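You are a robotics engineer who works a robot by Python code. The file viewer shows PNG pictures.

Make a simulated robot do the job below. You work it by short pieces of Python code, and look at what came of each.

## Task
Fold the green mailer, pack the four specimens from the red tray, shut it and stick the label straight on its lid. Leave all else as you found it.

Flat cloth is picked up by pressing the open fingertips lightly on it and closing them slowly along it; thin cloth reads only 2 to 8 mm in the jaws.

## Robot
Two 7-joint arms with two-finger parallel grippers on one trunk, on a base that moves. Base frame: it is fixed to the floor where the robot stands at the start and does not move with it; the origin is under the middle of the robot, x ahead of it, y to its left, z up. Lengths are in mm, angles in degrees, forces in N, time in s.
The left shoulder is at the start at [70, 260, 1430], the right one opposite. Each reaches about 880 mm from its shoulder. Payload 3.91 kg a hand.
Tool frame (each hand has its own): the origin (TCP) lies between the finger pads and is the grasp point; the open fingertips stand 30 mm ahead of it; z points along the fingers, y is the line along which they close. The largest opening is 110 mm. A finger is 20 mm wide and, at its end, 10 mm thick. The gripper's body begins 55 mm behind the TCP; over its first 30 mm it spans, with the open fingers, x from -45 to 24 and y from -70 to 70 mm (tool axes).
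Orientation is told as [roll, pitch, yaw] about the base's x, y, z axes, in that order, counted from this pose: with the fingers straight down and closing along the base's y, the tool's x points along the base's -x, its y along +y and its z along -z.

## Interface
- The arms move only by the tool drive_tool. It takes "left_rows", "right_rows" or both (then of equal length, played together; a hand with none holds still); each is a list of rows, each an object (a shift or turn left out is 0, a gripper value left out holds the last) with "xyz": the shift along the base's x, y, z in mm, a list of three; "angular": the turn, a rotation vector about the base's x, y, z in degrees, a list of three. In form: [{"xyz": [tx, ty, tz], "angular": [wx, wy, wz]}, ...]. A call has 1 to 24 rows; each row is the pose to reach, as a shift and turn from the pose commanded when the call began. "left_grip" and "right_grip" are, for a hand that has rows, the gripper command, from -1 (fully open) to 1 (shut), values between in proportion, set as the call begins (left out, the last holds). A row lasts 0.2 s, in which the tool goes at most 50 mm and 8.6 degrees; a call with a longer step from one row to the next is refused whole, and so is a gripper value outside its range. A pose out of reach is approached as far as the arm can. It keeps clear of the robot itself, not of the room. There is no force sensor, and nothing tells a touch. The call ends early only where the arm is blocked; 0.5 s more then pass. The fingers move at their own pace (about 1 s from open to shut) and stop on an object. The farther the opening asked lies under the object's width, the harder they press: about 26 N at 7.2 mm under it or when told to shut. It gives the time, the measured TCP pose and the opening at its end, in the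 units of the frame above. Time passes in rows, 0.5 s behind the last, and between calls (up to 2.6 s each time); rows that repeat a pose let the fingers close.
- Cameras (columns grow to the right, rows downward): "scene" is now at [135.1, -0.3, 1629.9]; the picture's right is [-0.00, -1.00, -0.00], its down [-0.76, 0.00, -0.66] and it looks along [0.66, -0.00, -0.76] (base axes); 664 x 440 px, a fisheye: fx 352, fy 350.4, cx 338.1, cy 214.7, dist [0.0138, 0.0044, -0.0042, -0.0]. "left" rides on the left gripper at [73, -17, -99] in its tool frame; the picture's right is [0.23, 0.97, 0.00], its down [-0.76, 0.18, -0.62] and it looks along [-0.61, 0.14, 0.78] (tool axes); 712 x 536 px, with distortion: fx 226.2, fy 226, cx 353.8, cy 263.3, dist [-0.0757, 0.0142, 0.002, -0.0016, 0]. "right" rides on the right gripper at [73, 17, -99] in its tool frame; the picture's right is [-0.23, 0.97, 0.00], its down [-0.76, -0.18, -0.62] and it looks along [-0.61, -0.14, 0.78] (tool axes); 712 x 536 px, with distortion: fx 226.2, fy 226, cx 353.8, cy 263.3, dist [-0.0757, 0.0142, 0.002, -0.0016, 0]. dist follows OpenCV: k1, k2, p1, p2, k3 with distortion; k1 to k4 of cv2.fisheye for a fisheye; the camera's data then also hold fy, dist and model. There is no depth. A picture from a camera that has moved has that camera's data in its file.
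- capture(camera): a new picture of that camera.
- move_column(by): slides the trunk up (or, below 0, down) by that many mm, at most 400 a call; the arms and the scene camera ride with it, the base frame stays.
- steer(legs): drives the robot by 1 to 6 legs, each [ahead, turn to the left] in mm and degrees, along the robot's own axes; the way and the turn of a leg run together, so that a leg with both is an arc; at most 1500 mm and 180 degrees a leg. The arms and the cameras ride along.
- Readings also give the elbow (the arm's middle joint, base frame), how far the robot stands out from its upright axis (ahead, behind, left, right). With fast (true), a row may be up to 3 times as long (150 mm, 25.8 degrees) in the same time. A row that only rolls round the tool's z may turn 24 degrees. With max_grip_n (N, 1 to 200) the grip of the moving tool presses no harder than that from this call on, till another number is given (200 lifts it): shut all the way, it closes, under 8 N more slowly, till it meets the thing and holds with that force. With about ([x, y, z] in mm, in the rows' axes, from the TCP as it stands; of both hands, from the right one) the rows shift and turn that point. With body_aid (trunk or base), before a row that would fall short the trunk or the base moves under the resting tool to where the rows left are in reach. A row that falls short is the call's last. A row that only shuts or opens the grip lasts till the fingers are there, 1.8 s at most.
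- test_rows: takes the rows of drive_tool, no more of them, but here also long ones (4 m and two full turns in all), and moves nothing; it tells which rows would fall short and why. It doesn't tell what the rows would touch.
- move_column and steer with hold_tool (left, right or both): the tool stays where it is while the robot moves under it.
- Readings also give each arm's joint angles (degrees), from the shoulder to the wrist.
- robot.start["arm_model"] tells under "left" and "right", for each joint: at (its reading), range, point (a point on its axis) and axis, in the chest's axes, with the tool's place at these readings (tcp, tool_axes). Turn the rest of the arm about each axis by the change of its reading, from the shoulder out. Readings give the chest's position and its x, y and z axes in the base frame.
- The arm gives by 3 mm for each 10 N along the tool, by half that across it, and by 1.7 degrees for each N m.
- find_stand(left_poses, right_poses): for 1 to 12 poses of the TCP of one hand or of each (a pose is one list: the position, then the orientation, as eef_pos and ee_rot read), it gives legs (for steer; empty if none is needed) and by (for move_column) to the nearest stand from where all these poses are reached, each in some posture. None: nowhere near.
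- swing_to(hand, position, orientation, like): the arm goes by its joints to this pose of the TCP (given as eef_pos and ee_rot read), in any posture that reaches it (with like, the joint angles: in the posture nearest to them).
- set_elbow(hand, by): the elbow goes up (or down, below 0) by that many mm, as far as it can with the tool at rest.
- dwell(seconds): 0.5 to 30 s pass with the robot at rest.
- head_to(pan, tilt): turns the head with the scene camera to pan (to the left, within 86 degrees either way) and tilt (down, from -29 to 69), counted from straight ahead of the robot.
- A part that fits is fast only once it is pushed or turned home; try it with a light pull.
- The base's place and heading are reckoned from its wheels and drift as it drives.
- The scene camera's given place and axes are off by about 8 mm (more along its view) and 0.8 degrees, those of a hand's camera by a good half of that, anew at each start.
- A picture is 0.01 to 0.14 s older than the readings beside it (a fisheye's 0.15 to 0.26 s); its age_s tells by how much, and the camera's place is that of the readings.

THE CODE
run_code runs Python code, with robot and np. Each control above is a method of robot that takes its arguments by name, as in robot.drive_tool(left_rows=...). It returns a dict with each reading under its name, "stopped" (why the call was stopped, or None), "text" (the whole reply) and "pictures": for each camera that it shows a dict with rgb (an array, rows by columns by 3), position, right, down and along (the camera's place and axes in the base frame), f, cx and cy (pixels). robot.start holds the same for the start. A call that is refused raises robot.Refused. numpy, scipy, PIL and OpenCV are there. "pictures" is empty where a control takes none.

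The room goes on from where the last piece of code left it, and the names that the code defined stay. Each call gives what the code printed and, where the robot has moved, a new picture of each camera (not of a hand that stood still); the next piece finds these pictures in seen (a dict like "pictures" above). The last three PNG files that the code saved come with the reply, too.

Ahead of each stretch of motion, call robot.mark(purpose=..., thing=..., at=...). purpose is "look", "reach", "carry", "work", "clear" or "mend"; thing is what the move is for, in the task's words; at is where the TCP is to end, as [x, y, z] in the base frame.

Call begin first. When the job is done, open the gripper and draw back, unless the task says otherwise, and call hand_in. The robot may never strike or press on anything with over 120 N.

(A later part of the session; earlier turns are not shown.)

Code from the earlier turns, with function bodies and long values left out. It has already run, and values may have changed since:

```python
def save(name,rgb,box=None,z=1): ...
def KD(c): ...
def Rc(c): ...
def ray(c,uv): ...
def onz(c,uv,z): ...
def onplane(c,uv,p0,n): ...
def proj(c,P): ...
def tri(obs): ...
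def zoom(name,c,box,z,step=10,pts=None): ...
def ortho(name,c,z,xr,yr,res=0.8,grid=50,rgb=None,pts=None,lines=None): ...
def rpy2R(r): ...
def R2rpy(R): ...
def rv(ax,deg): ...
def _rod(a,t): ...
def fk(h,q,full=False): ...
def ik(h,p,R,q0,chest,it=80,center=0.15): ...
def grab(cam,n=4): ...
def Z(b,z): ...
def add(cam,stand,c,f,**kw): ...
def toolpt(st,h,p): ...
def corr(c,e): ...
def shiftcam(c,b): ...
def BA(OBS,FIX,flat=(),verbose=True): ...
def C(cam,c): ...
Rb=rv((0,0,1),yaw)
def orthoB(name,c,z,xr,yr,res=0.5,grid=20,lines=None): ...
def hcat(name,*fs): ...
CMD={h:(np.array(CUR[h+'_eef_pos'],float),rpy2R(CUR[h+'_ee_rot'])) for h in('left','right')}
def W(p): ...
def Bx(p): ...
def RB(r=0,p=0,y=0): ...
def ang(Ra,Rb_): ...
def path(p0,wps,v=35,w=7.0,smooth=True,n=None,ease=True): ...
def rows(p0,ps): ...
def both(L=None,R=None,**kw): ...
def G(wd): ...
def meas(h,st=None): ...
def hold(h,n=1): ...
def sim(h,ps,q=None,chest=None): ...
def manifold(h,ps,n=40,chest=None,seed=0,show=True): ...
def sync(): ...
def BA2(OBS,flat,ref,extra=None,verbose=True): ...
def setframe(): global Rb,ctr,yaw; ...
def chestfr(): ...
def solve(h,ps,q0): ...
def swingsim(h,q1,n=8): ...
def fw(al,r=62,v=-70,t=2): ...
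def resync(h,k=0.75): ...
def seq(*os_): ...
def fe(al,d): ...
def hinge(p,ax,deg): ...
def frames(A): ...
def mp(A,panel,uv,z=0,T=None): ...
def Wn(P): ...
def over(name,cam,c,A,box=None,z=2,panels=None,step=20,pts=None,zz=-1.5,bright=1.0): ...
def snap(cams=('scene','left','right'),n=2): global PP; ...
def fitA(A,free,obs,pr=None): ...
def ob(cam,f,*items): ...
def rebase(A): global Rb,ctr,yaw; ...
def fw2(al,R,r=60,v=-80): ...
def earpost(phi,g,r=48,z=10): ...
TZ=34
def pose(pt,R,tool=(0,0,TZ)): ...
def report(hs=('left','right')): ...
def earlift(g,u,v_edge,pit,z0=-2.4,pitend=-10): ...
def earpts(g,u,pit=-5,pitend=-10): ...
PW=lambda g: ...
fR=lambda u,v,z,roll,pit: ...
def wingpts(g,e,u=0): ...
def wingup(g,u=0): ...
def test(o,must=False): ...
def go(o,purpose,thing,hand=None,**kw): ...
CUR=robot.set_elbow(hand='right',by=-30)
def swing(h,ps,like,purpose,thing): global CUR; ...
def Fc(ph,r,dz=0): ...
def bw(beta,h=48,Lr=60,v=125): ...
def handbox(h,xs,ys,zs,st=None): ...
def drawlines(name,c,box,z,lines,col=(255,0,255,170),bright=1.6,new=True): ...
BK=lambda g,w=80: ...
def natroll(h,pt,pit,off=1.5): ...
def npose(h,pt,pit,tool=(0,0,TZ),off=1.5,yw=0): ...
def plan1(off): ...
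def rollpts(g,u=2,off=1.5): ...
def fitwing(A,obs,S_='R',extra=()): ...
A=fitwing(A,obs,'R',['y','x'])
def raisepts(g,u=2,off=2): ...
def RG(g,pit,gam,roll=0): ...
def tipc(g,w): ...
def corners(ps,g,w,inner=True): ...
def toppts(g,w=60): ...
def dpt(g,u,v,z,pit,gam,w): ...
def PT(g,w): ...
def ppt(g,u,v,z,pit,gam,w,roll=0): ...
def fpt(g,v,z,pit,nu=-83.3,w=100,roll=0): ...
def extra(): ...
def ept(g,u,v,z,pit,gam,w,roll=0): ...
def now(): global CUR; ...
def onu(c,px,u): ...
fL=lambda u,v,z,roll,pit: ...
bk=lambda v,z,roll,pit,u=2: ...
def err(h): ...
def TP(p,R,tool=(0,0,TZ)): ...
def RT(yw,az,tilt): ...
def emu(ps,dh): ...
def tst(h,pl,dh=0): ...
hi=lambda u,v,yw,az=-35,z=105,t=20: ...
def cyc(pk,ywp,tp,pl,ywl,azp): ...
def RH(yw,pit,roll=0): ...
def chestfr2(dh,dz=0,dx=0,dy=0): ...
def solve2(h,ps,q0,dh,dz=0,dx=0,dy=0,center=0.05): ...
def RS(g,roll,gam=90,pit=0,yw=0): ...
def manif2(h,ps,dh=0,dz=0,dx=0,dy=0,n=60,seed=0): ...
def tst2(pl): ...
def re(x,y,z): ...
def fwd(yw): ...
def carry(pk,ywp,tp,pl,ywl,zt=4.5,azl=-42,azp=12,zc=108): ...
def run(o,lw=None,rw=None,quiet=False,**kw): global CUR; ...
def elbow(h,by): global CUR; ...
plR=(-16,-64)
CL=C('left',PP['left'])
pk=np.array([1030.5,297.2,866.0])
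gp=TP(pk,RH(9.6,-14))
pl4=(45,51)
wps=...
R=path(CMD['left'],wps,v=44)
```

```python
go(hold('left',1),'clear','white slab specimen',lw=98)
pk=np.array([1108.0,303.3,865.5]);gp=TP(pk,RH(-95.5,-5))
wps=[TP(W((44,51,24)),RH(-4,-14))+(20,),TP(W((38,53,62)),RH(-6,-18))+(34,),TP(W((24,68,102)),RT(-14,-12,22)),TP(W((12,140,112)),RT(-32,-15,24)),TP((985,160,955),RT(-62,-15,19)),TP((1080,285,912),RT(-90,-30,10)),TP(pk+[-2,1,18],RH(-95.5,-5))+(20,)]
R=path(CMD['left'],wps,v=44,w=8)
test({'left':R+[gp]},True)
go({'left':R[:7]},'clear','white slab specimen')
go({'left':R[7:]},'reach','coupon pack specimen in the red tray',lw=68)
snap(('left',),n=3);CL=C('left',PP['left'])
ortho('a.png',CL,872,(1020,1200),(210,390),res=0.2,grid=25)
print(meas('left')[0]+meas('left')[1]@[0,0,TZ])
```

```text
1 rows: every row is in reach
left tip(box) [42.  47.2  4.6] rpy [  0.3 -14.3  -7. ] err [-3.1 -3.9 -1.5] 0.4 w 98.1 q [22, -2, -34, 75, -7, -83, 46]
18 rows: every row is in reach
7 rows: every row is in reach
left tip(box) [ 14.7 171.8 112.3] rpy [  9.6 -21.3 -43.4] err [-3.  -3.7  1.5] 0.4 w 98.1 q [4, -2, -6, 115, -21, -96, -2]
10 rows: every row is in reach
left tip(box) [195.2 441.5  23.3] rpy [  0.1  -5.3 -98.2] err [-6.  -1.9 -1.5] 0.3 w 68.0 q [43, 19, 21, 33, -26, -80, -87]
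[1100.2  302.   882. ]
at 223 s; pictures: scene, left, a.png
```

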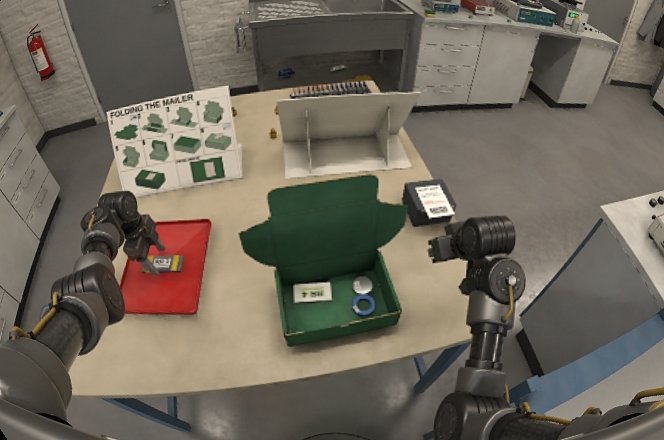

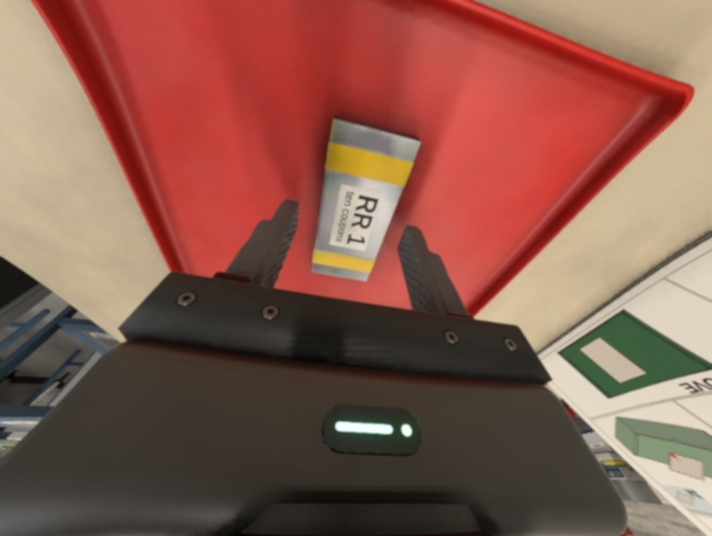

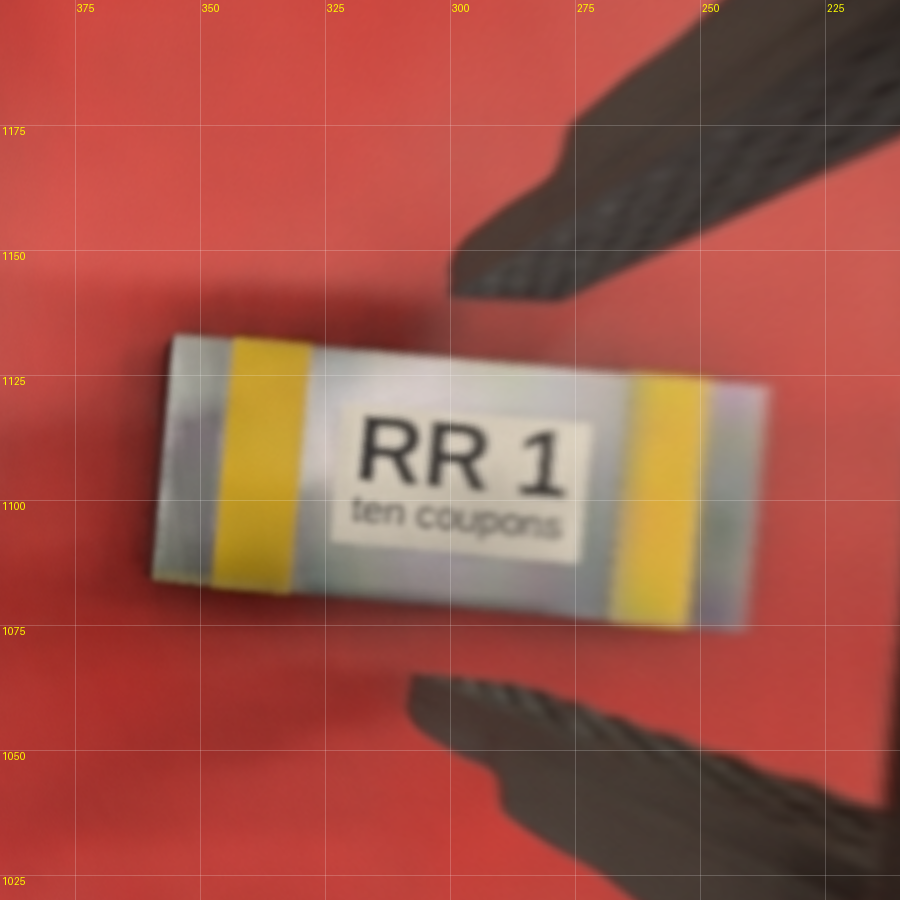

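```python
resync('left',0.7)
pk=np.array([1105.0,298.8,864.3]);gp=TP(pk,RH(-95,-5))
go(both(L=[gp],v=8),'reach','coupon pack specimen in the red tray')
go(hold('left',1),'carry','coupon pack specimen',lw=0)
pl1=(-29,36)
wps=[TP(pk+[-2,0,18],RH(-95,-5))+(14,),TP(pk+[-35,-25,60],RT(-94,-30,11))+(30,),TP((945,150,960),RT(-90,-20,21)),TP(W((-15,125,106)),RT(-88,-35,23)),TP(W((-25,44,100)),RT(-87.5,-42,21))+(34,),TP(W((-27,37,60)),RT(-87.5,-50,14))+(24,),TP(W((-29,36,20)),RH(-87.5,-5))+(18,),TP(W((*pl1,4.3)),RH(-87.5,-5))+(8,)]
R=path(CMD['left'],wps,v=44)
for q in R: print(Bx(q[0]+q[1]@[0,0,TZ]).round(0),Bx(q[0]+q[1]@[0,-40,-40]).round(0),end=' | ')
test({'left':R})
```

```text
4 rows: every row is in reach
left tip(box) [201.  437.3   5. ] rpy [  0.1  -5.2 -97.6] err [ 1.  -0.7 -0.6] 0.3 w 68.0 q [47, 20, 17, 22, -20, -73, -92]
1 rows: every row is in reach
left tip(box) [200.8 437.2   4.8] rpy [  0.   -5.4 -97.7] err [ 0.9 -0.7 -0.9] 0.4 w 49.7 q [47, 20, 17, 22, -20, -73, -92]
[200. 438.  12.] [161. 450.  85.] | [197. 438.  27.] [158. 450. 100.] | [184. 429.  49.] [138. 441. 118.] | [162. 413.  67.] [110. 425. 132.] | [132. 393.  78.] [ 78. 405. 142.] | [ 95. 366.  89.] [ 39. 378. 149.] | [ 60. 335.  96.] [  1. 347. 155.] | [ 35. 302. 101.] [-27. 313. 157.] | [ 19. 264. 103.] [-43. 276. 159.] | [  5. 219. 104.] [-57. 233. 160.] | [ -6. 174. 105.] [-68. 189. 161.] | [-14. 132. 106.] [-75. 148. 162.] | [-19.  92. 105.] [-79. 108. 162.] | [-24.  55. 102.] [-82.  73. 161.] | [-26.  41.  94.] [-82.  58. 155.] | [-27.  38.  67.] [-78.  52. 132.] | [-27.  36.  45.] [-75.  48. 114.] | [-28.  36.  27.] [-71.  44.  99.] | [-29.  36.  15.] [-69.  43.  89.] | [-29.  36.   7.] [-69.  43.  80.] | [-29.  36.   4.] [-69.  43.  78.] | 21 rows: every row is in reach
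at 226 s; pictures: scene, left
```

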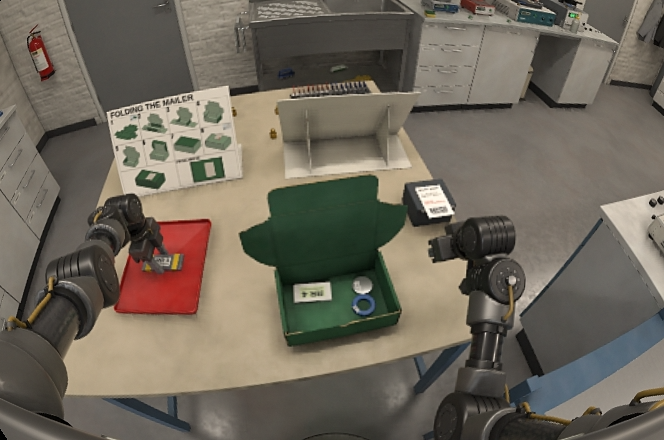

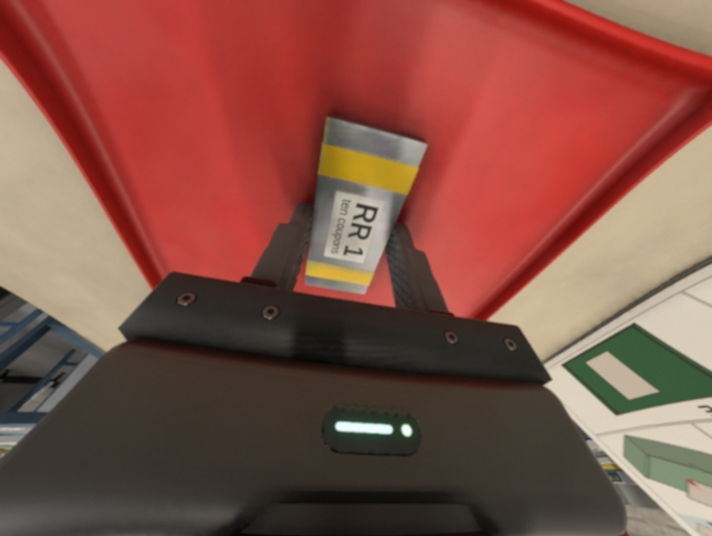

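```python
wps=[TP(pk+[-2,0,18],RH(-95,-5))+(14,),TP(pk+[-35,-25,60],RT(-94,-30,11))+(30,),TP((945,150,968),RT(-90,-20,22)),TP(W((-15,125,117)),RT(-88,-35,24)),TP(W((-25,44,110)),RT(-87.5,-42,22))+(34,),TP(W((-27,37,60)),RT(-87.5,-50,14))+(26,),TP(W((-29,36,20)),RH(-87.5,-5))+(18,),TP(W((*pl1,4.3)),RH(-87.5,-5))+(8,)]
go(both(L=wps,v=44),'carry','coupon pack specimen')
save('b.png',(255*(grab('left',2)['rgb']/255.)**(1/1.5)),None,1.4)
```

```text
21 rows: every row is in reach
left tip(box) [-28.1  35.6   4. ] rpy [  0.2  -5.5 -90.3] err [ 0.8 -0.1 -0.4] 0.5 w 49.7 q [55, 6, -85, 69, -70, -30, 66]
at 231 s; pictures: scene, left, b.png
```

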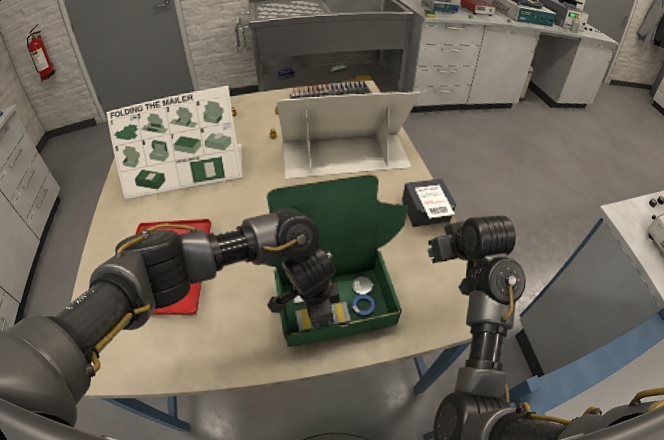

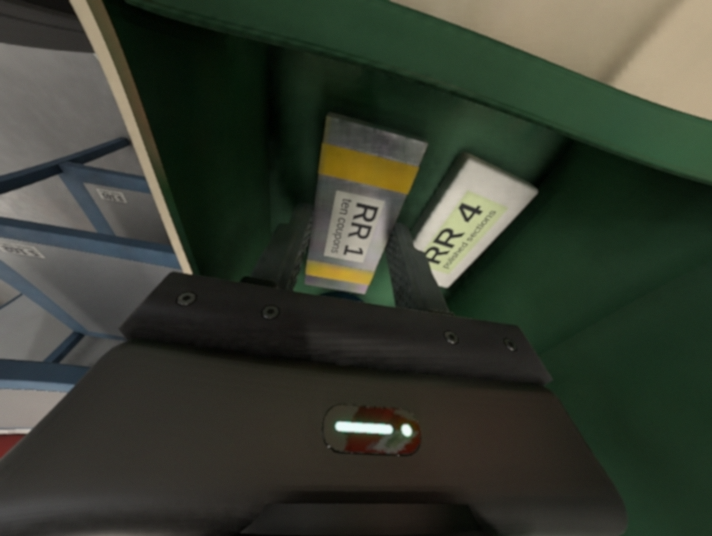

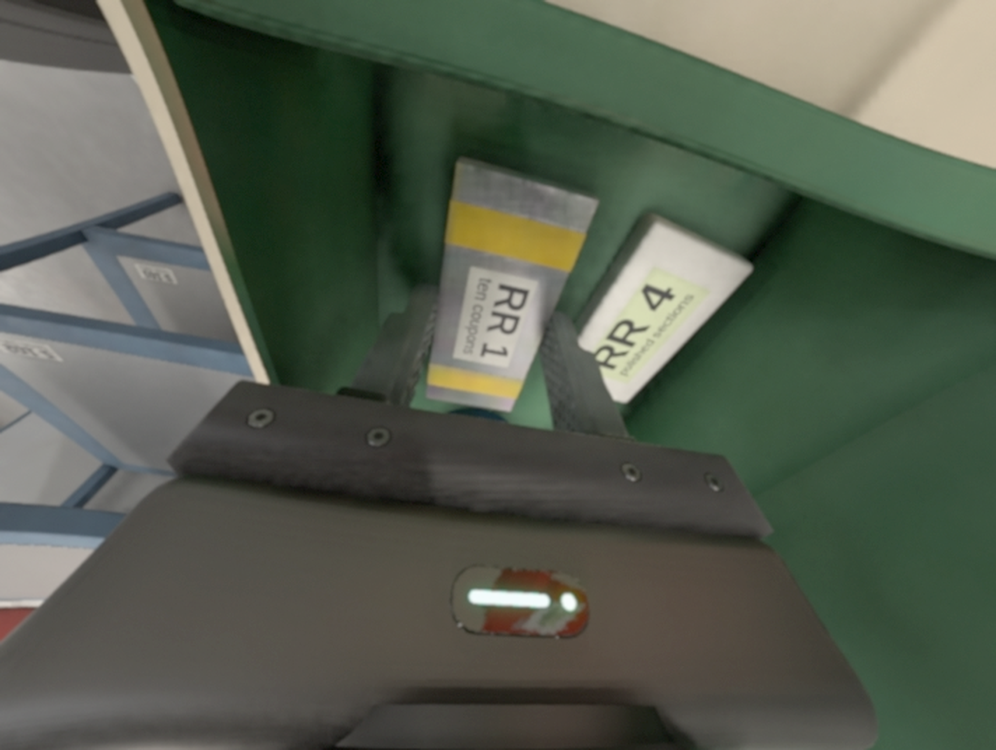

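```python
p_,R_,pts_,_=fk('right',CUR['right_joint angles'],True);print('J6 to tip',np.linalg.norm(p_+R_@[0,0,TZ]-pts_[5]), R_.T@(pts_[5]-p_))
snap(('scene',),n=6)
A.update(oL=90,sL=83,iL=97,x=0,y=-1.3,yaw=0,z=0,B=85,F=88)
over('c.png','scene',PP['scene'],A,(260,160,450,370),4.6,bright=1.7)
def lidpose(g,du,rv_,a,tool,roll=60,yw=0,B=85.,lid=0.,y0=-1.3):
    "point: du behind the lid's mid-plane, rv_ outward of the flap crease, a along the lid from its hinge"
    t=np.radians(90-B-lid);hb=np.array([81+78*np.cos(np.radians(B)),0,-1.5+78*np.sin(np.radians(B))])
    ea=np.array([np.sin(t),0,np.cos(t)]);en=np.array([np.cos(t),0,-np.sin(t)])
    pt=hb+a*ea+du*en+np.array([0,g*(115.5+rv_)+y0,0])
    R=Rb@rv((0,1,0),np.degrees(t))@rv((0,0,1),g*yw)@rv((1,0,0),-g*roll)@rpy2R((0,0,0))@rv((0,0,1),-g*90)
    return pose(pt,R,tool)
FW=50
def FE(g,w=FW): return (10,g*(w/2+10),TZ)     # near finger, front edge, inner corner
def flappts(g,a=100,roll=60):
    f=lambda du,r,yw:lidpose(g,du,r,a,FE(g),roll,yw)
    return [f(16,50,22),f(-12,49,22),f(-28,41,20),f(-42,27,15),f(-50,10,8),f(-52,-4,4),f(-52,-37,0)]
for q in flappts(-1): print(Bx(q[0]+q[1]@FE(-1)).round(0),Bx(q[0]+q[1]@[10,25,TZ]).round(0),(Rb.T@q[1][:,2]).round(2),Bx(q[0]+q[1]@[73,17,-99]).round(0))
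for dz in(0,-120):
  for q0 in([60,33,-76,60,-45,34,-148],[72,30,-110,65,-12,40,-125]):
    q=np.array(q0,float);print('dz',dz)
    for ps in flappts(-1)+[lidpose(-1,-1.5,-40,100,(10,0,TZ))]:
        r=solve2('right',ps,q,0,dz);q=r[0];print('  ',q.round(0),r[1:])
```

```text
J6 to tip 224.0000716604059 [  -0.    -0.1 -190. ]
[ 112. -167.  174.] [ 168. -189.  170.] [ 0.3  0.8 -0.5] [ 140. -264.  294.]
[  85. -166.  177.] [ 140. -188.  172.] [ 0.3  0.8 -0.5] [ 112. -263.  296.]
[  69. -158.  178.] [ 125. -178.  173.] [ 0.2  0.8 -0.5] [  99. -254.  297.]
[  55. -144.  179.] [ 112. -159.  174.] [ 0.2  0.8 -0.5] [  94. -238.  298.]
[  47. -127.  180.] [ 106. -135.  175.] [ 0.1  0.9 -0.5] [  97. -217.  297.]
[  45. -113.  180.] [ 104. -117.  175.] [ 0.   0.9 -0.5] [ 101. -200.  297.]
[ 45. -80. 180.] [104. -80. 175.] [-0.   0.9 -0.5] [ 107. -163.  296.]
dz 0
   [  70.   20. -104.   33.  -26.   57. -129.] (np.float64(0.0), 31, array([ 765., -489., 1301.]))
   [  71.   28. -102.   49.  -24.   48. -127.] (np.float64(0.0), 45, array([ 740., -536., 1308.]))
   [  71.   30. -104.   54.  -22.   47. -126.] (np.float64(0.0), 43, array([ 734., -547., 1313.]))
   [  72.   28. -107.   55.  -21.   50. -127.] (np.float64(0.0), 40, array([ 741., -540., 1317.]))
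   [  74.   24. -112.   50.  -19.   57. -128.] (np.float64(0.0), 35, array([ 757., -516., 1320.]))
   [  74.   21. -116.   47.  -17.   61. -127.] (np.float64(0.0), 31, array([ 768., -497., 1319.]))
   [  74.   16. -118.   44.  -15.   63. -126.] (np.float64(0.0), 29, array([ 779., -469., 1317.]))
   [  73.   12. -120.   36.  -11.   68. -122.] (np.float64(0.0), 27, array([ 785., -444., 1308.]))
dz 0
   [  71.   21. -110.   36.  -14.   57. -119.] (np.float64(0.0), 34, array([ 761., -498., 1304.]))
   [  72.   28. -108.   51.  -17.   48. -121.] (np.float64(0.0), 39, array([ 740., -538., 1314.]))
   [  72.   30. -107.   55.  -18.   47. -123.] (np.float64(0.0), 40, array([ 735., -547., 1316.]))
   [  73.   28. -109.   55.  -19.   50. -125.] (np.float64(0.0), 38, array([ 741., -540., 1319.]))
   [  74.   24. -113.   50.  -18.   57. -127.] (np.float64(0.0), 34, array([ 757., -516., 1320.]))
   [  74.   21. -116.   47.  -16.   61. -127.] (np.float64(0.0), 31, array([ 768., -497., 1320.]))
   [  74.   16. -118.   44.  -15.   63. -126.] (np.float64(0.0), 29, array([ 779., -469., 1317.]))
   [  73.   12. -120.   36.  -11.   68. -122.] (np.float64(0.0), 27, array([ 785., -444., 1308.]))
dz -120
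   [  80.   29.  -92.   53.  -43.   45. -130.] (np.float64(0.0), 41, array([ 751., -547., 1247.]))
   [  79.   36.  -92.   65.  -38.   40. -125.] (np.float64(0.0), 46, array([ 725., -579., 1248.]))
   [  80.   37.  -94.   69.  -36.   40. -123.] (np.float64(0.0), 48, array([ 719., -586., 1252.]))
   [  82.   36.  -98.   70.  -35.   44. -124.] (np.float64(0.0), 48, array([ 726., -580., 1259.]))
   [  84.   32. -103.   66.  -34.   51. -127.] (np.float64(0.0), 44, array([ 745., -559., 1268.]))
   [  85.   28. -107.   64.  -32.   55. -127.] (np.float64(0.0), 40, array([ 757., -543., 1272.]))
   [  86.   24. -109.   62.  -30.   57. -126.] (np.float64(0.0), 38, array([ 773., -518., 1273.]))
   [  86.   21. -111.   57.  -27.   60. -125.] (np.float64(0.0), 36, array([ 782., -500., 1272.]))
dz -120
   [  84.   31. -105.   57.  -25.   48. -116.] (np.float64(0.0), 42, array([ 748., -555., 1265.]))
   [  83.   36. -101.   67.  -28.   42. -118.] (np.float64(0.0), 46, array([ 726., -582., 1263.]))
   [  82.   37. -100.   70.  -30.   41. -119.] (np.float64(0.0), 47, array([ 720., -588., 1262.]))
   [  83.   36. -100.   70.  -32.   44. -122.] (np.float64(0.0), 47, array([ 727., -581., 1264.]))
   [  84.   32. -104.   67.  -32.   51. -125.] (np.float64(0.0), 43, array([ 745., -560., 1270.]))
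   [  85.   28. -107.   64.  -31.   55. -126.] (np.float64(0.0), 40, array([ 757., -543., 1273.]))
   [  86.   24. -109.   62.  -29.   57. -126.] (np.float64(0.0), 38, array([ 773., -518., 1274.]))
   [  86.   21. -111.   57.  -27.   60. -125.] (np.float64(0.0), 36, array([ 782., -500., 1273.]))
at 231 s; pictures: c.png
```

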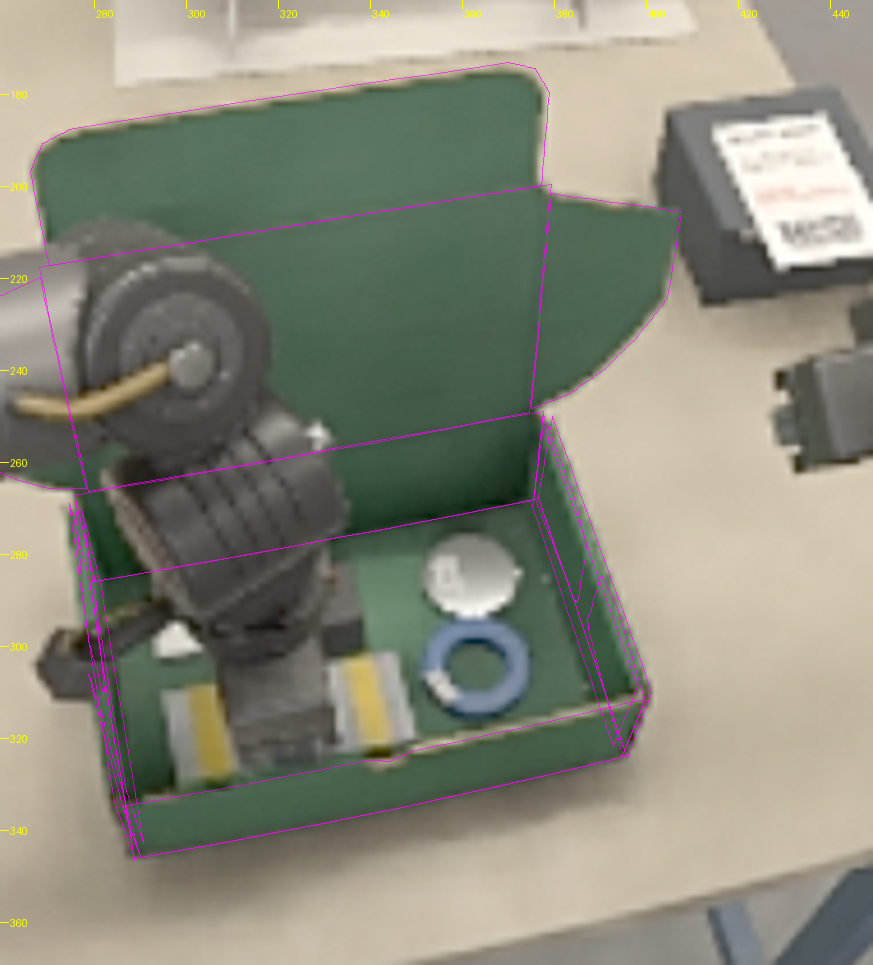

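```python
def swingsim2(h,q1,n=9):
    ch,Ra=chestfr();q0=np.array(CUR[h+'_joint angles']);g=1 if h=='left' else -1
    for t in np.linspace(0,1,n):
        p,R,pts,_=fk(h,q0+t*(q1-q0),True);f=lambda x:Bx(ch+Ra@(p+R@np.array(x,float))).round(0)
        print('  tip',f([0,0,34]),'cam',f([73,-g*17,-99]),'palm',f([0,70,-60]),f([0,-70,-60]),'wrist',f([0,0,-190]),'elb',(ch+Ra@pts[3]).round(0))
for yw,r_ in((30,110),(40,120)):
  pre=lidpose(-1,10,r_,105,FE(-1),60,yw)
  for q0 in([45,25,-50,50,-60,20,-160],[60,33,-76,60,-45,34,-148],[72,30,-110,65,-12,40,-125]):
    r=solve2('right',pre,np.array(q0,float),0,0,center=0);print(yw,r[0].round(0),r[1:]);swingsim2('right',r[0],7)
```

```text
30 [  69.   21.  -84.   20.  -55.   51. -156.] (np.float64(0.0), 16, array([ 762., -494., 1301.]))
  tip [  18. -239.  127.] cam [-112. -223.  205.] palm [ -30. -169.  208.] [ -30. -309.  208.] wrist [ -95. -240.  321.] elb [ 570. -298. 1074.]
  tip [ 142. -151.  176.] cam [   7. -208.  216.] palm [  35. -115.  205.] [ 112. -210.  273.] wrist [ -21. -178.  326.] elb [ 622. -331. 1095.]
  tip [196. -56. 194.] cam [ 104. -171.  235.] palm [ 84. -88. 185.] [162. -89. 301.] wrist [  22. -134.  311.] elb [ 667. -364. 1125.]
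  tip [196.  -6. 172.] cam [ 158. -136.  241.] palm [123. -96. 158.] [144. -22. 275.] wrist [  46. -133.  279.] elb [ 705. -397. 1162.]
  tip [174. -30. 137.] cam [ 170. -145.  236.] palm [ 150. -144.  140.] [102. -46. 228.] wrist [  60. -186.  249.] elb [ 734. -429. 1205.]
  tip [ 151. -120.  127.] cam [ 155. -214.  248.] palm [ 162. -234.  152.] [  66. -147.  203.] wrist [  63. -288.  247.] elb [ 753. -461. 1252.]
  tip [ 134. -249.  169.] cam [ 121. -325.  300.] palm [ 158. -354.  214.] [  37. -284.  225.] wrist [  47. -417.  289.] elb [ 762. -494. 1301.]
30 [  68.   25.  -86.   31.  -46.   48. -147.] (np.float64(0.0), 25, array([ 747., -519., 1300.]))
  tip [  18. -239.  127.] cam [-112. -223.  205.] palm [ -30. -169.  208.] [ -30. -309.  208.] wrist [ -95. -240.  321.] elb [ 570. -298. 1074.]
  tip [ 142. -161.  186.] cam [   4. -213.  224.] palm [  36. -121.  214.] [ 108. -220.  282.] wrist [ -25. -183.  334.] elb [ 621. -336. 1094.]
  tip [200. -73. 214.] cam [  99. -182.  249.] palm [ 86. -98. 201.] [ 161. -106.  319.] wrist [  17. -143.  324.] elb [ 665. -373. 1124.]
  tip [206. -23. 200.] cam [ 155. -152.  262.] palm [ 126. -106.  180.] [148. -39. 300.] wrist [  42. -141.  296.] elb [ 700. -410. 1161.]
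  tip [187. -40. 165.] cam [ 170. -158.  260.] palm [ 155. -153.  163.] [110. -54. 252.] wrist [  57. -191.  267.] elb [ 726. -447. 1204.]
  tip [ 161. -124.  145.] cam [ 156. -219.  264.] palm [ 166. -239.  168.] [  72. -147.  217.] wrist [  61. -289.  259.] elb [ 742. -484. 1251.]
  tip [ 134. -249.  169.] cam [ 121. -325.  300.] palm [ 158. -354.  214.] [  37. -284.  225.] wrist [  47. -417.  289.] elb [ 747. -519. 1300.]
30 [  72.   30. -107.   44.  -14.   50. -117.] (np.float64(0.0), 40, array([ 732., -549., 1314.]))
  tip [  18. -239.  127.] cam [-112. -223.  205.] palm [ -30. -169.  208.] [ -30. -309.  208.] wrist [ -95. -240.  321.] elb [ 570. -298. 1074.]
  tip [ 150. -159.  211.] cam [   6. -201.  239.] palm [  46. -111.  237.] [ 107. -220.  301.] wrist [ -25. -174.  349.] elb [ 623. -340. 1096.]
  tip [211. -67. 258.] cam [  95. -165.  271.] palm [ 96. -74. 235.] [ 160. -109.  355.] wrist [  14. -125.  347.] elb [ 668. -382. 1128.]
  tip [222. -12. 252.] cam [ 148. -141.  287.] palm [133. -78. 213.] [154. -36. 345.] wrist [  36. -119.  316.] elb [ 703. -423. 1168.]
  tip [207. -25. 212.] cam [ 167. -153.  284.] palm [ 160. -130.  189.] [122. -42. 291.] wrist [  51. -170.  279.] elb [ 725. -465. 1213.]
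  tip [ 179. -111.  173.] cam [ 158. -217.  281.] palm [ 172. -227.  184.] [  84. -133.  238.] wrist [  58. -276.  263.] elb [ 736. -508. 1263.]
  tip [ 134. -249.  169.] cam [ 121. -325.  300.] palm [ 158. -354.  214.] [  37. -284.  225.] wrist [  47. -417.  289.] elb [ 732. -549. 1314.]
40 [  55.   30.  -47.   43.  -61.   17. -155.] (np.float64(0.0), 17, array([ 701., -548., 1255.]))
  tip [  18. -239.  127.] cam [-112. -223.  205.] palm [ -30. -169.  208.] [ -30. -309.  208.] wrist [ -95. -240.  321.] elb [ 570. -298. 1074.]
  tip [ 112. -213.  164.] cam [ -26. -255.  214.] palm [  11. -165.  200.] [  83. -267.  264.] wrist [ -42. -220.  326.] elb [ 607. -342. 1088.]
  tip [ 170. -176.  186.] cam [  60. -268.  240.] palm [  53. -184.  188.] [ 140. -199.  297.] wrist [  -5. -213.  321.] elb [ 640. -387. 1110.]
  tip [ 193. -151.  187.] cam [ 123. -263.  265.] palm [  96. -217.  182.] [ 145. -148.  293.] wrist [  20. -225.  308.] elb [ 667. -430. 1139.]
  tip [ 188. -156.  174.] cam [ 149. -260.  279.] palm [ 130. -257.  183.] [ 116. -145.  265.] wrist [  33. -264.  294.] elb [ 687. -471. 1174.]
  tip [ 164. -195.  163.] cam [ 140. -281.  287.] palm [ 144. -307.  192.] [  73. -195.  237.] wrist [  32. -328.  286.] elb [ 699. -511. 1213.]
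  tip [ 130. -263.  169.] cam [ 104. -334.  302.] palm [ 135. -371.  216.] [  28. -281.  225.] wrist [  15. -412.  292.] elb [ 701. -548. 1255.]
40 [  60.   35.  -70.   52.  -43.   28. -138.] (np.float64(0.0), 34, array([ 695., -572., 1277.]))
  tip [  18. -239.  127.] cam [-112. -223.  205.] palm [ -30. -169.  208.] [ -30. -309.  208.] wrist [ -95. -240.  321.] elb [ 570. -298. 1074.]
  tip [ 125. -202.  188.] cam [ -16. -241.  229.] palm [  24. -152.  218.] [  89. -257.  284.] wrist [ -39. -208.  339.] elb [ 611. -347. 1090.]
  tip [ 186. -150.  225.] cam [  70. -241.  263.] palm [  70. -155.  215.] [ 145. -177.  331.] wrist [  -2. -188.  340.] elb [ 646. -395. 1115.]
  tip [ 206. -114.  228.] cam [ 128. -230.  290.] palm [ 110. -178.  208.] [ 147. -118.  329.] wrist [  21. -195.  325.] elb [ 674. -442. 1149.]
  tip [ 198. -119.  205.] cam [ 151. -230.  299.] palm [ 139. -221.  202.] [ 119. -115.  291.] wrist [  34. -235.  304.] elb [ 692. -488. 1189.]
  tip [ 171. -172.  178.] cam [ 141. -263.  297.] palm [ 150. -285.  201.] [  77. -175.  248.] wrist [  33. -310.  289.] elb [ 699. -531. 1232.]
  tip [ 130. -263.  169.] cam [ 104. -334.  302.] palm [ 135. -371.  216.] [  28. -281.  225.] wrist [  15. -412.  292.] elb [ 695. -572. 1277.]
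40 [  70.   38. -103.   58.  -13.   34. -113.] (np.float64(0.0), 44, array([ 701., -586., 1316.]))
  tip [  18. -239.  127.] cam [-112. -223.  205.] palm [ -30. -169.  208.] [ -30. -309.  208.] wrist [ -95. -240.  321.] elb [ 570. -298. 1074.]
  tip [ 142. -180.  217.] cam [  -3. -215.  247.] palm [  41. -127.  244.] [  98. -238.  309.] wrist [ -32. -187.  358.] elb [ 621. -348. 1095.]
  tip [ 204. -105.  272.] cam [  81. -194.  289.] palm [  88. -104.  251.] [ 151. -141.  370.] wrist [   4. -146.  364.] elb [ 663. -398. 1127.]
  tip [219. -57. 274.] cam [ 133. -177.  312.] palm [ 124. -114.  237.] [151. -72. 368.] wrist [  24. -142.  342.] elb [ 693. -447. 1168.]
  tip [209. -66. 238.] cam [ 153. -186.  313.] palm [ 149. -164.  218.] [123. -70. 318.] wrist [  35. -188.  309.] elb [ 711. -495. 1215.]
  tip [ 180. -139.  194.] cam [ 144. -239.  303.] palm [ 156. -253.  207.] [  83. -146.  259.] wrist [  36. -283.  287.] elb [ 714. -542. 1266.]
  tip [ 130. -263.  169.] cam [ 104. -334.  302.] palm [ 135. -371.  216.] [  28. -281.  225.] wrist [  15. -412.  292.] elb [ 701. -586. 1316.]
at 231 s; pictures: none, as the robot has not moved
```

```python
def lidpose(g,du,rv_,a,tool,roll=60,yw=0,B=85.,lid=0.,y0=-1.3,gam=-90):
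    t=np.radians(90-B-lid);hb=np.array([81+78*np.cos(np.radians(B)),0,-1.5+78*np.sin(np.radians(B))])
    ea=np.array([np.sin(t),0,np.cos(t)]);en=np.array([np.cos(t),0,-np.sin(t)])
    pt=hb+a*ea+du*en+np.array([0,g*(115.5+rv_)+y0,0])
    R=Rb@rv((0,1,0),np.degrees(t))@rv((0,0,1),g*yw)@rv((1,0,0),-g*roll)@rpy2R((0,0,0))@rv((0,0,1),-g*gam)
    return pose(pt,R,tool)
def FE(g,w=FW): return (-10,-g*(w/2+10),TZ)
for q in flappts(-1): print(Bx(q[0]+q[1]@FE(-1)).round(0),Bx(q[0]+q[1]@[-10,-25,TZ]).round(0),(Rb.T@q[1][:,2]).round(2),Bx(q[0]+q[1]@[73,17,-99]).round(0))
st=flappts(-1)[0]
manif2('right',st,n=40)
pre=lidpose(-1,14,95,102,FE(-1),60,30)
mid=pose((70,-265,160),Rb@rv((0,0,1),-55)@rv((1,0,0),52)@rpy2R((0,0,0))@rv((0,0,1),-50))
print((Rb.T@mid[1]).round(2),(Rb.T@CMD['right'][1]).round(2),ang(CMD['right'][1],pre[1]))
for nm,wps in(('direct',[pre,st]),('mid',[mid,pre,st])):
    R=path(CMD['right'],wps,v=30);print(nm);test({'right':R});sim('right',R)
    test({'right':R+path(R[-1],flappts(-1)[1:],v=12)})
```

```text
[ 112. -167.  174.] [ 168. -189.  170.] [ 0.3  0.8 -0.5] [  70. -319.  173.]
[  85. -166.  177.] [ 140. -188.  172.] [ 0.3  0.8 -0.5] [  42. -318.  175.]
[  69. -158.  178.] [ 125. -178.  173.] [ 0.2  0.8 -0.5] [  32. -311.  176.]
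[  55. -144.  179.] [ 112. -159.  174.] [ 0.2  0.8 -0.5] [  31. -300.  176.]
[  47. -127.  180.] [ 106. -135.  175.] [ 0.1  0.9 -0.5] [  42. -284.  175.]
[  45. -113.  180.] [ 104. -117.  175.] [ 0.   0.9 -0.5] [  51. -270.  174.]
[ 45. -80. 180.] [104. -80. 175.] [-0.   0.9 -0.5] [  62. -236.  173.]
     [56, -8, 65, 37, -10, -98, -99] mg 15 elbow [ 766. -361. 1231.]
     [57, 2, 62, 16, -43, -85, -68] mg 14 elbow [ 756. -430. 1237.]
     [65, -3, 64, 19, 41, -88, -144] mg 17 elbow [ 786. -400. 1280.]
     [70, 12, -100, 15, -43, 63, 34] mg 13 elbow [ 782. -440. 1295.]
     [72, 20, -127, 36, 16, 57, 87] mg 20 elbow [ 761. -497. 1302.]
[[-0.8 -0.1  0.7]
 [ 0.3  0.8  0.5]
 [-0.6  0.5 -0.6]] [[-0.9 -0.   0.5]
 [-0.   1.  -0. ]
 [-0.5 -0.  -0.9]] 64.54952019448135
direct
12 rows: every row is in reach
right end q [ 57.   1.  63.  18. -42. -87. -69.] min margin 1 max err 0.0
25 rows: every row is in reach
mid
16 rows: right hand would fall short: row 1, 2, 3, 4, 5, 6, 7, 8, 9, 10, 11, 12, 13, 14, 15, 16 (row 1: the arm would meet the robot's body; short by 7.0 mm and 3.0 degrees; another posture of the arm reaches the last pose; with body_aid the robot looks for a place from which the rows are in reach)
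right end q [ 57.   1.  64.  20. -41. -88. -70.] min margin 0 max err 46.3
29 rows: right hand would fall short: row 1, 2, 3, 4, 5, 6, 7, 8, 9, 10, 11, 12, 13, 14, 15, 16, 17, 18, 19, 20, 21, 22, 23, 24 (row 1: the arm would meet the robot's body; short by 7.0 mm and 3.0 degrees; another posture of the arm reaches the last pose; with body_aid the robot looks for a place from which the rows are in reach)
at 231 s; pictures: scene
```

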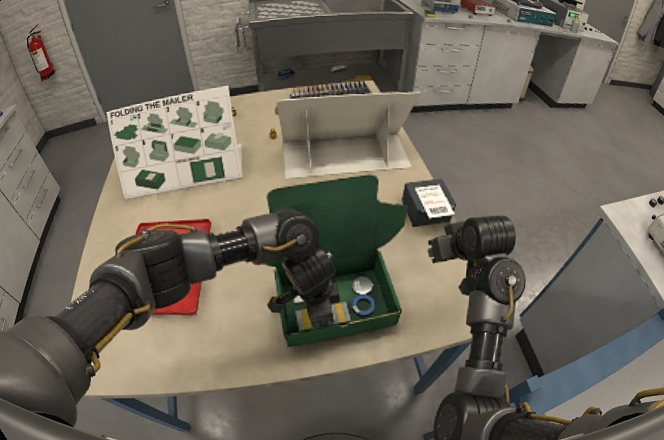

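```python
go(hold('left',1),'clear','coupon pack specimen',lw=58)
p,R_=CMD['left']
R=path(CMD['right'],[pre,st+(16,)],v=30)
L=path(CMD['left'],[(p+[0,0,-10],R_)],v=4)
go(seq({'left':L,'right':R}),'reach','right dust flap of the mailer',hand='right',rw=FW)
snap(('right','scene'),n=3)
over('a.png','right',PP['right'],A,(100,0,712,400),1.8,bright=1.6)
```

```text
1 rows: every row is in reach
left tip(box) [-28.6  35.8   3.3] rpy [  0.2  -5.5 -90.3] err [ 0.3  0.1 -1.1] 0.5 w 57.8 q [55, 7, -85, 69, -70, -31, 66]
14 rows: every row is in reach
right tip(box) [ 142.  -183.2  163.3] rpy [  8.4 -57.8  60.7] err [-0.3  1.4  0.2] 0.2 w 50.1 q [57, 2, 62, 15, -40, -84, -70]
left tip(box) [-28.4  35.2   1.3] rpy [ -0.1  -5.  -90.3] err [ 0.6 -0.8  7. ] 0.1 w 58.2 q [55, 6, -85, 67, -70, -30, 65]
at 237 s; pictures: scene, right, left, a.png
```

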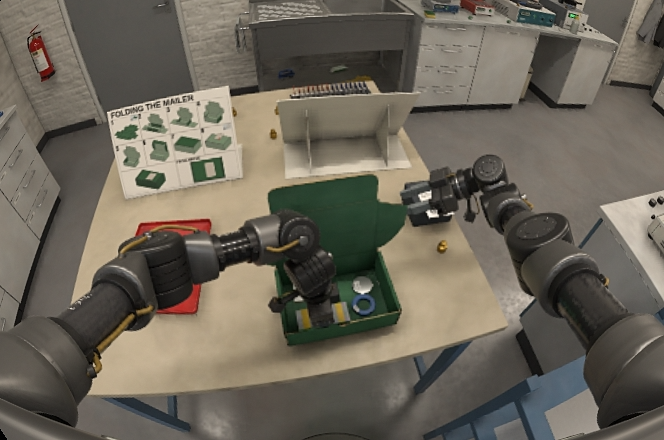

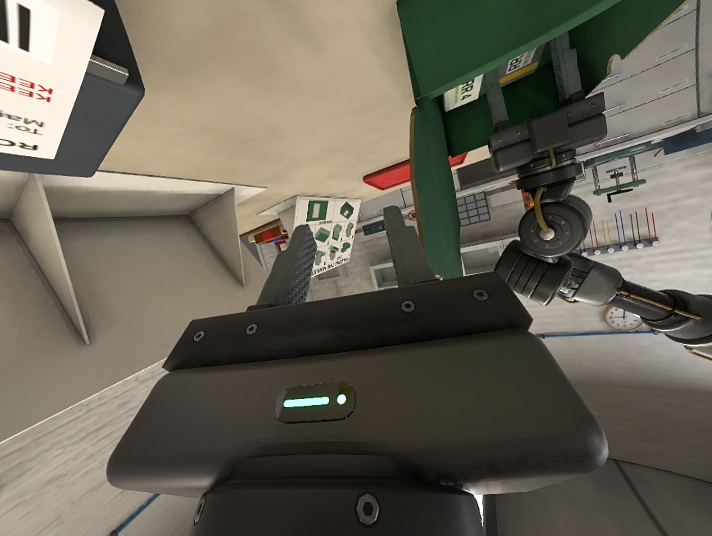

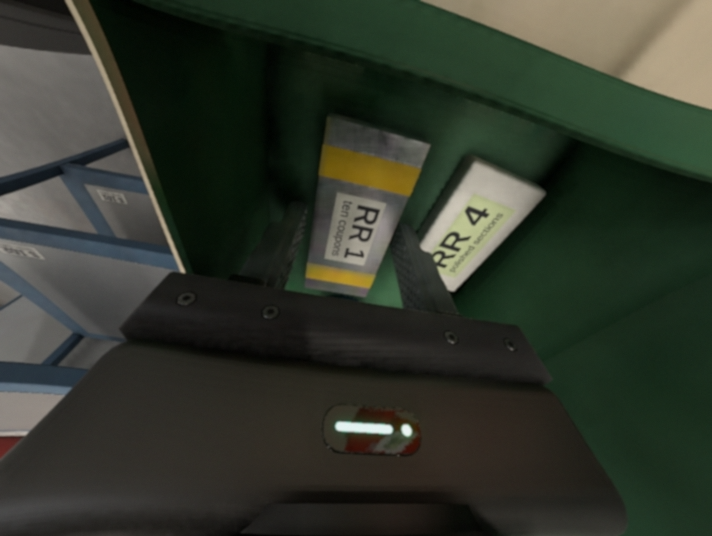

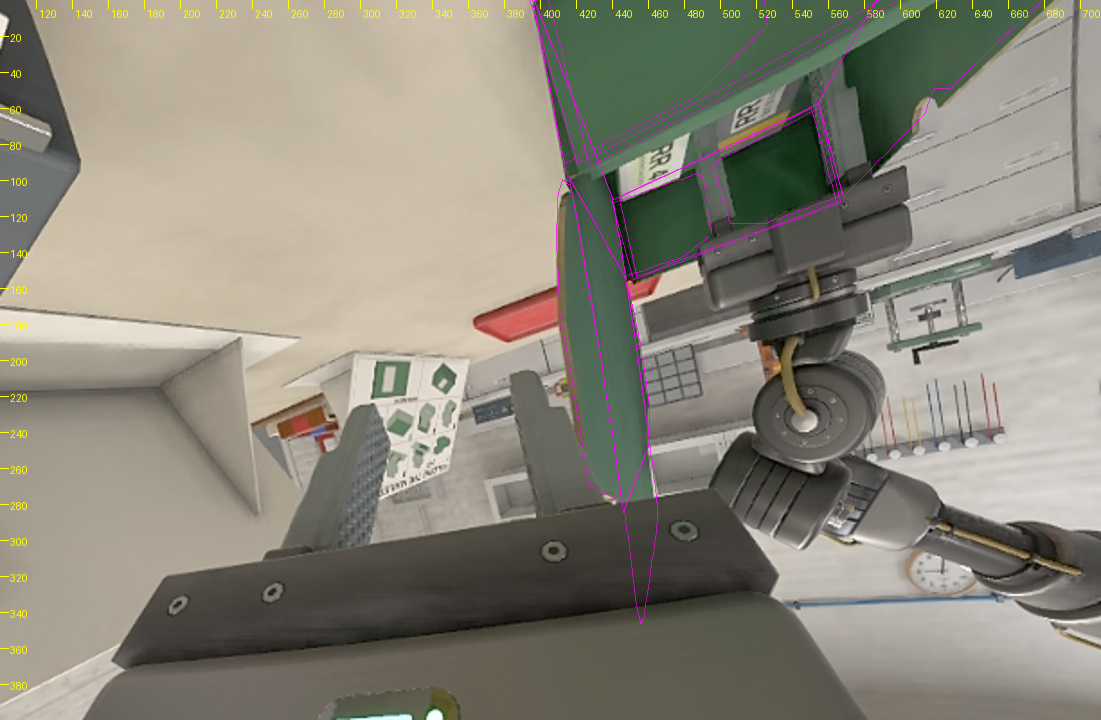

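```python
PD=PP['right'];PS0=PP['scene']
fp=flappts(-1)
o=both(R=fp[1:6],v=13,w=6)
test({'right':o['right']+path(fp[5],[fp[6],lidpose(-1,-1.5,-40,100,(-10,0,TZ))],v=12)})
go(o,'work','right dust flap of the mailer')
snap(('right','scene'),n=3)
A.update(dR=92)
over('a.png','right',PP['right'],A,(100,0,712,400),1.8,bright=1.6)
over('c.png','scene',PP['scene'],A,(260,160,450,370),4.6,bright=1.7)
```

```text
15 rows: every row is in reach
9 rows: every row is in reach
right tip(box) [  79.4 -121.1  168.8] rpy [  9.6 -59.1  77.6] err [ 1.  -0.8  0.2] 0.2 w 50.1 q [56, 0, 66, 12, -59, -98, -61]
at 239 s; pictures: scene, right, a.png, c.png
```

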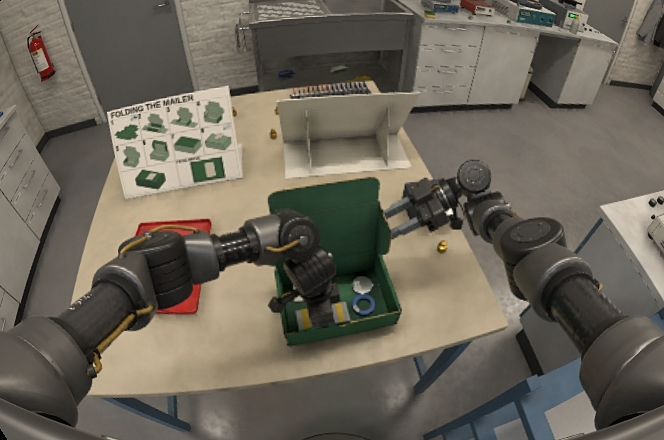

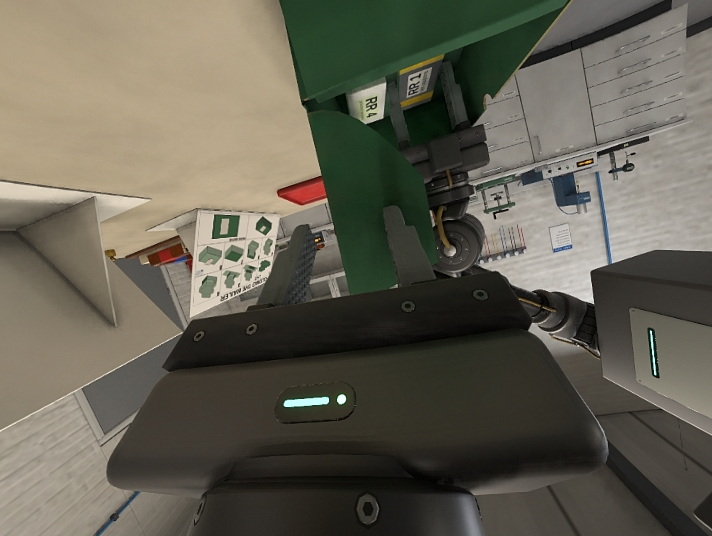

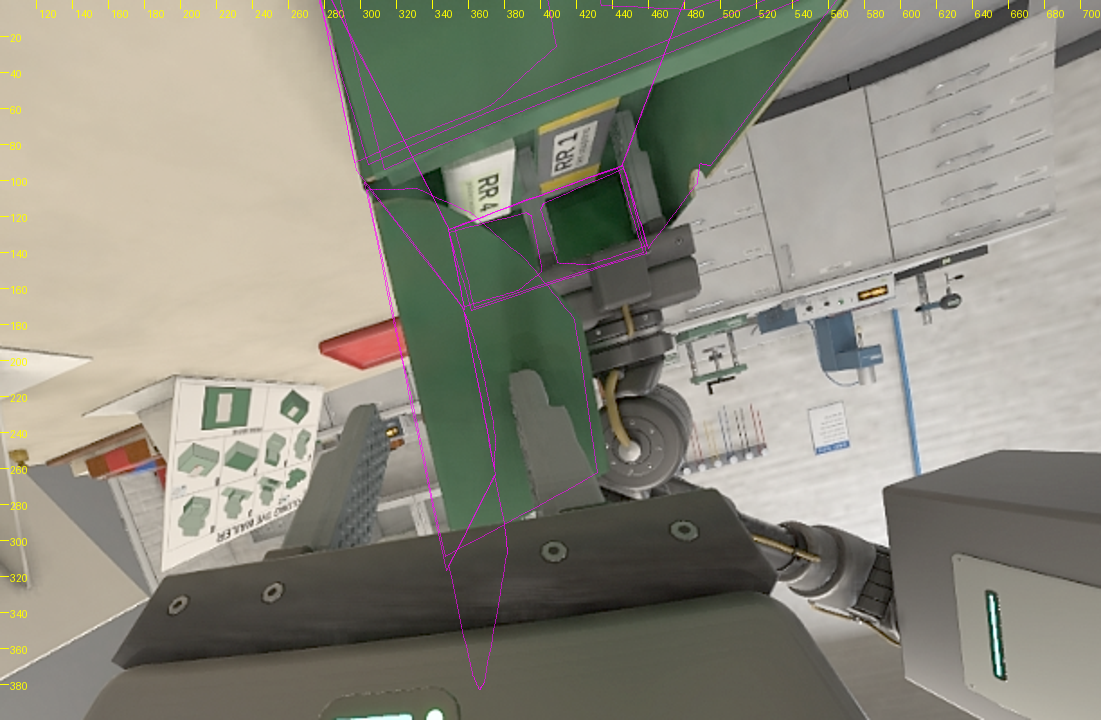

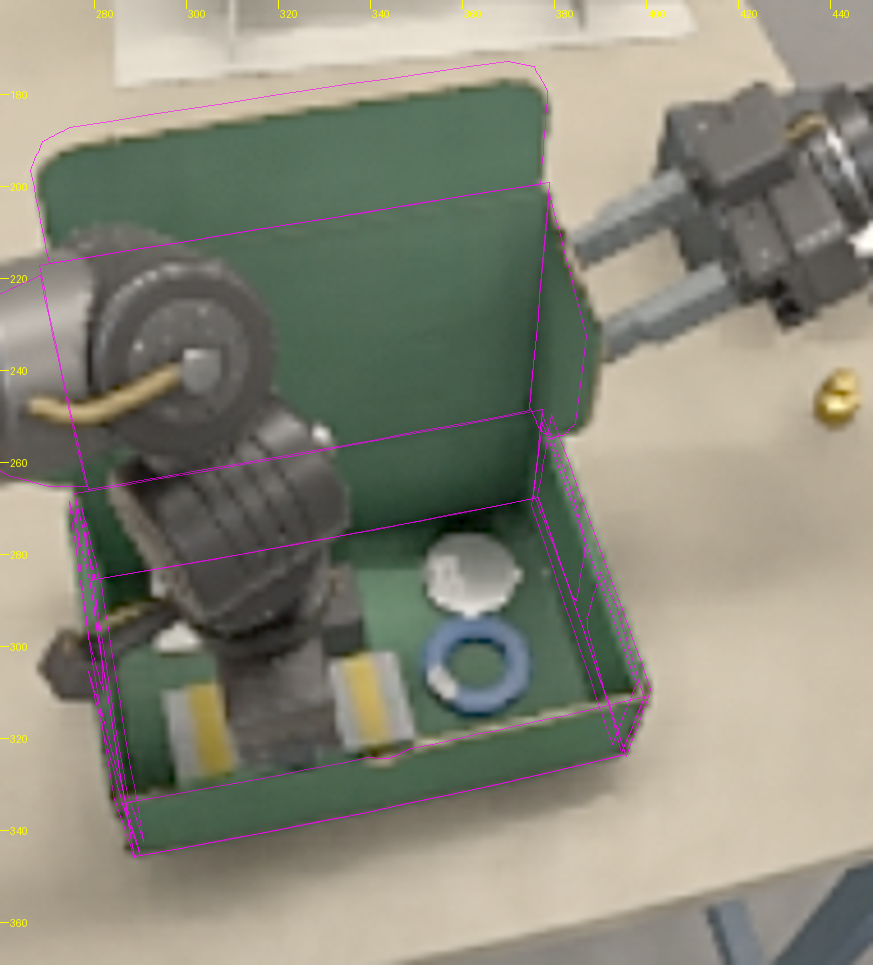

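```python
go(both(R=[fp[6]],v=11,w=6),'work','right dust flap of the mailer')
sq=lidpose(-1,-2.5,-44,100,(-10,0,TZ))
go({'right':path(CMD['right'],[sq],v=11,ease=False)+[sq]},'work','right dust flap of the mailer',rw=0)
snap(('right','scene'),n=3)
A.update(dR=178)
over('a.png','right',PP['right'],A,(100,0,712,400),1.8,bright=1.6)
over('c.png','scene',PP['scene'],A,(260,160,450,370),4.6,bright=1.7)
```

```text
5 rows: every row is in reach
right tip(box) [ 78.6 -86.2 168.4] rpy [  9.6 -59.5  81.6] err [-0.3 -1.4 -0.2] 0.2 w 49.9 q [57, -3, 64, 12, -54, -99, -66]
3 rows: every row is in reach
right tip(box) [ 91.6 -79.5 167.1] rpy [  9.8 -59.9  82.2] err [-1.3 -1.7 -0.4] 0.8 w 6.7 q [58, -4, 61, 12, -40, -97, -78]
at 241 s; pictures: scene, right, a.png, c.png
```

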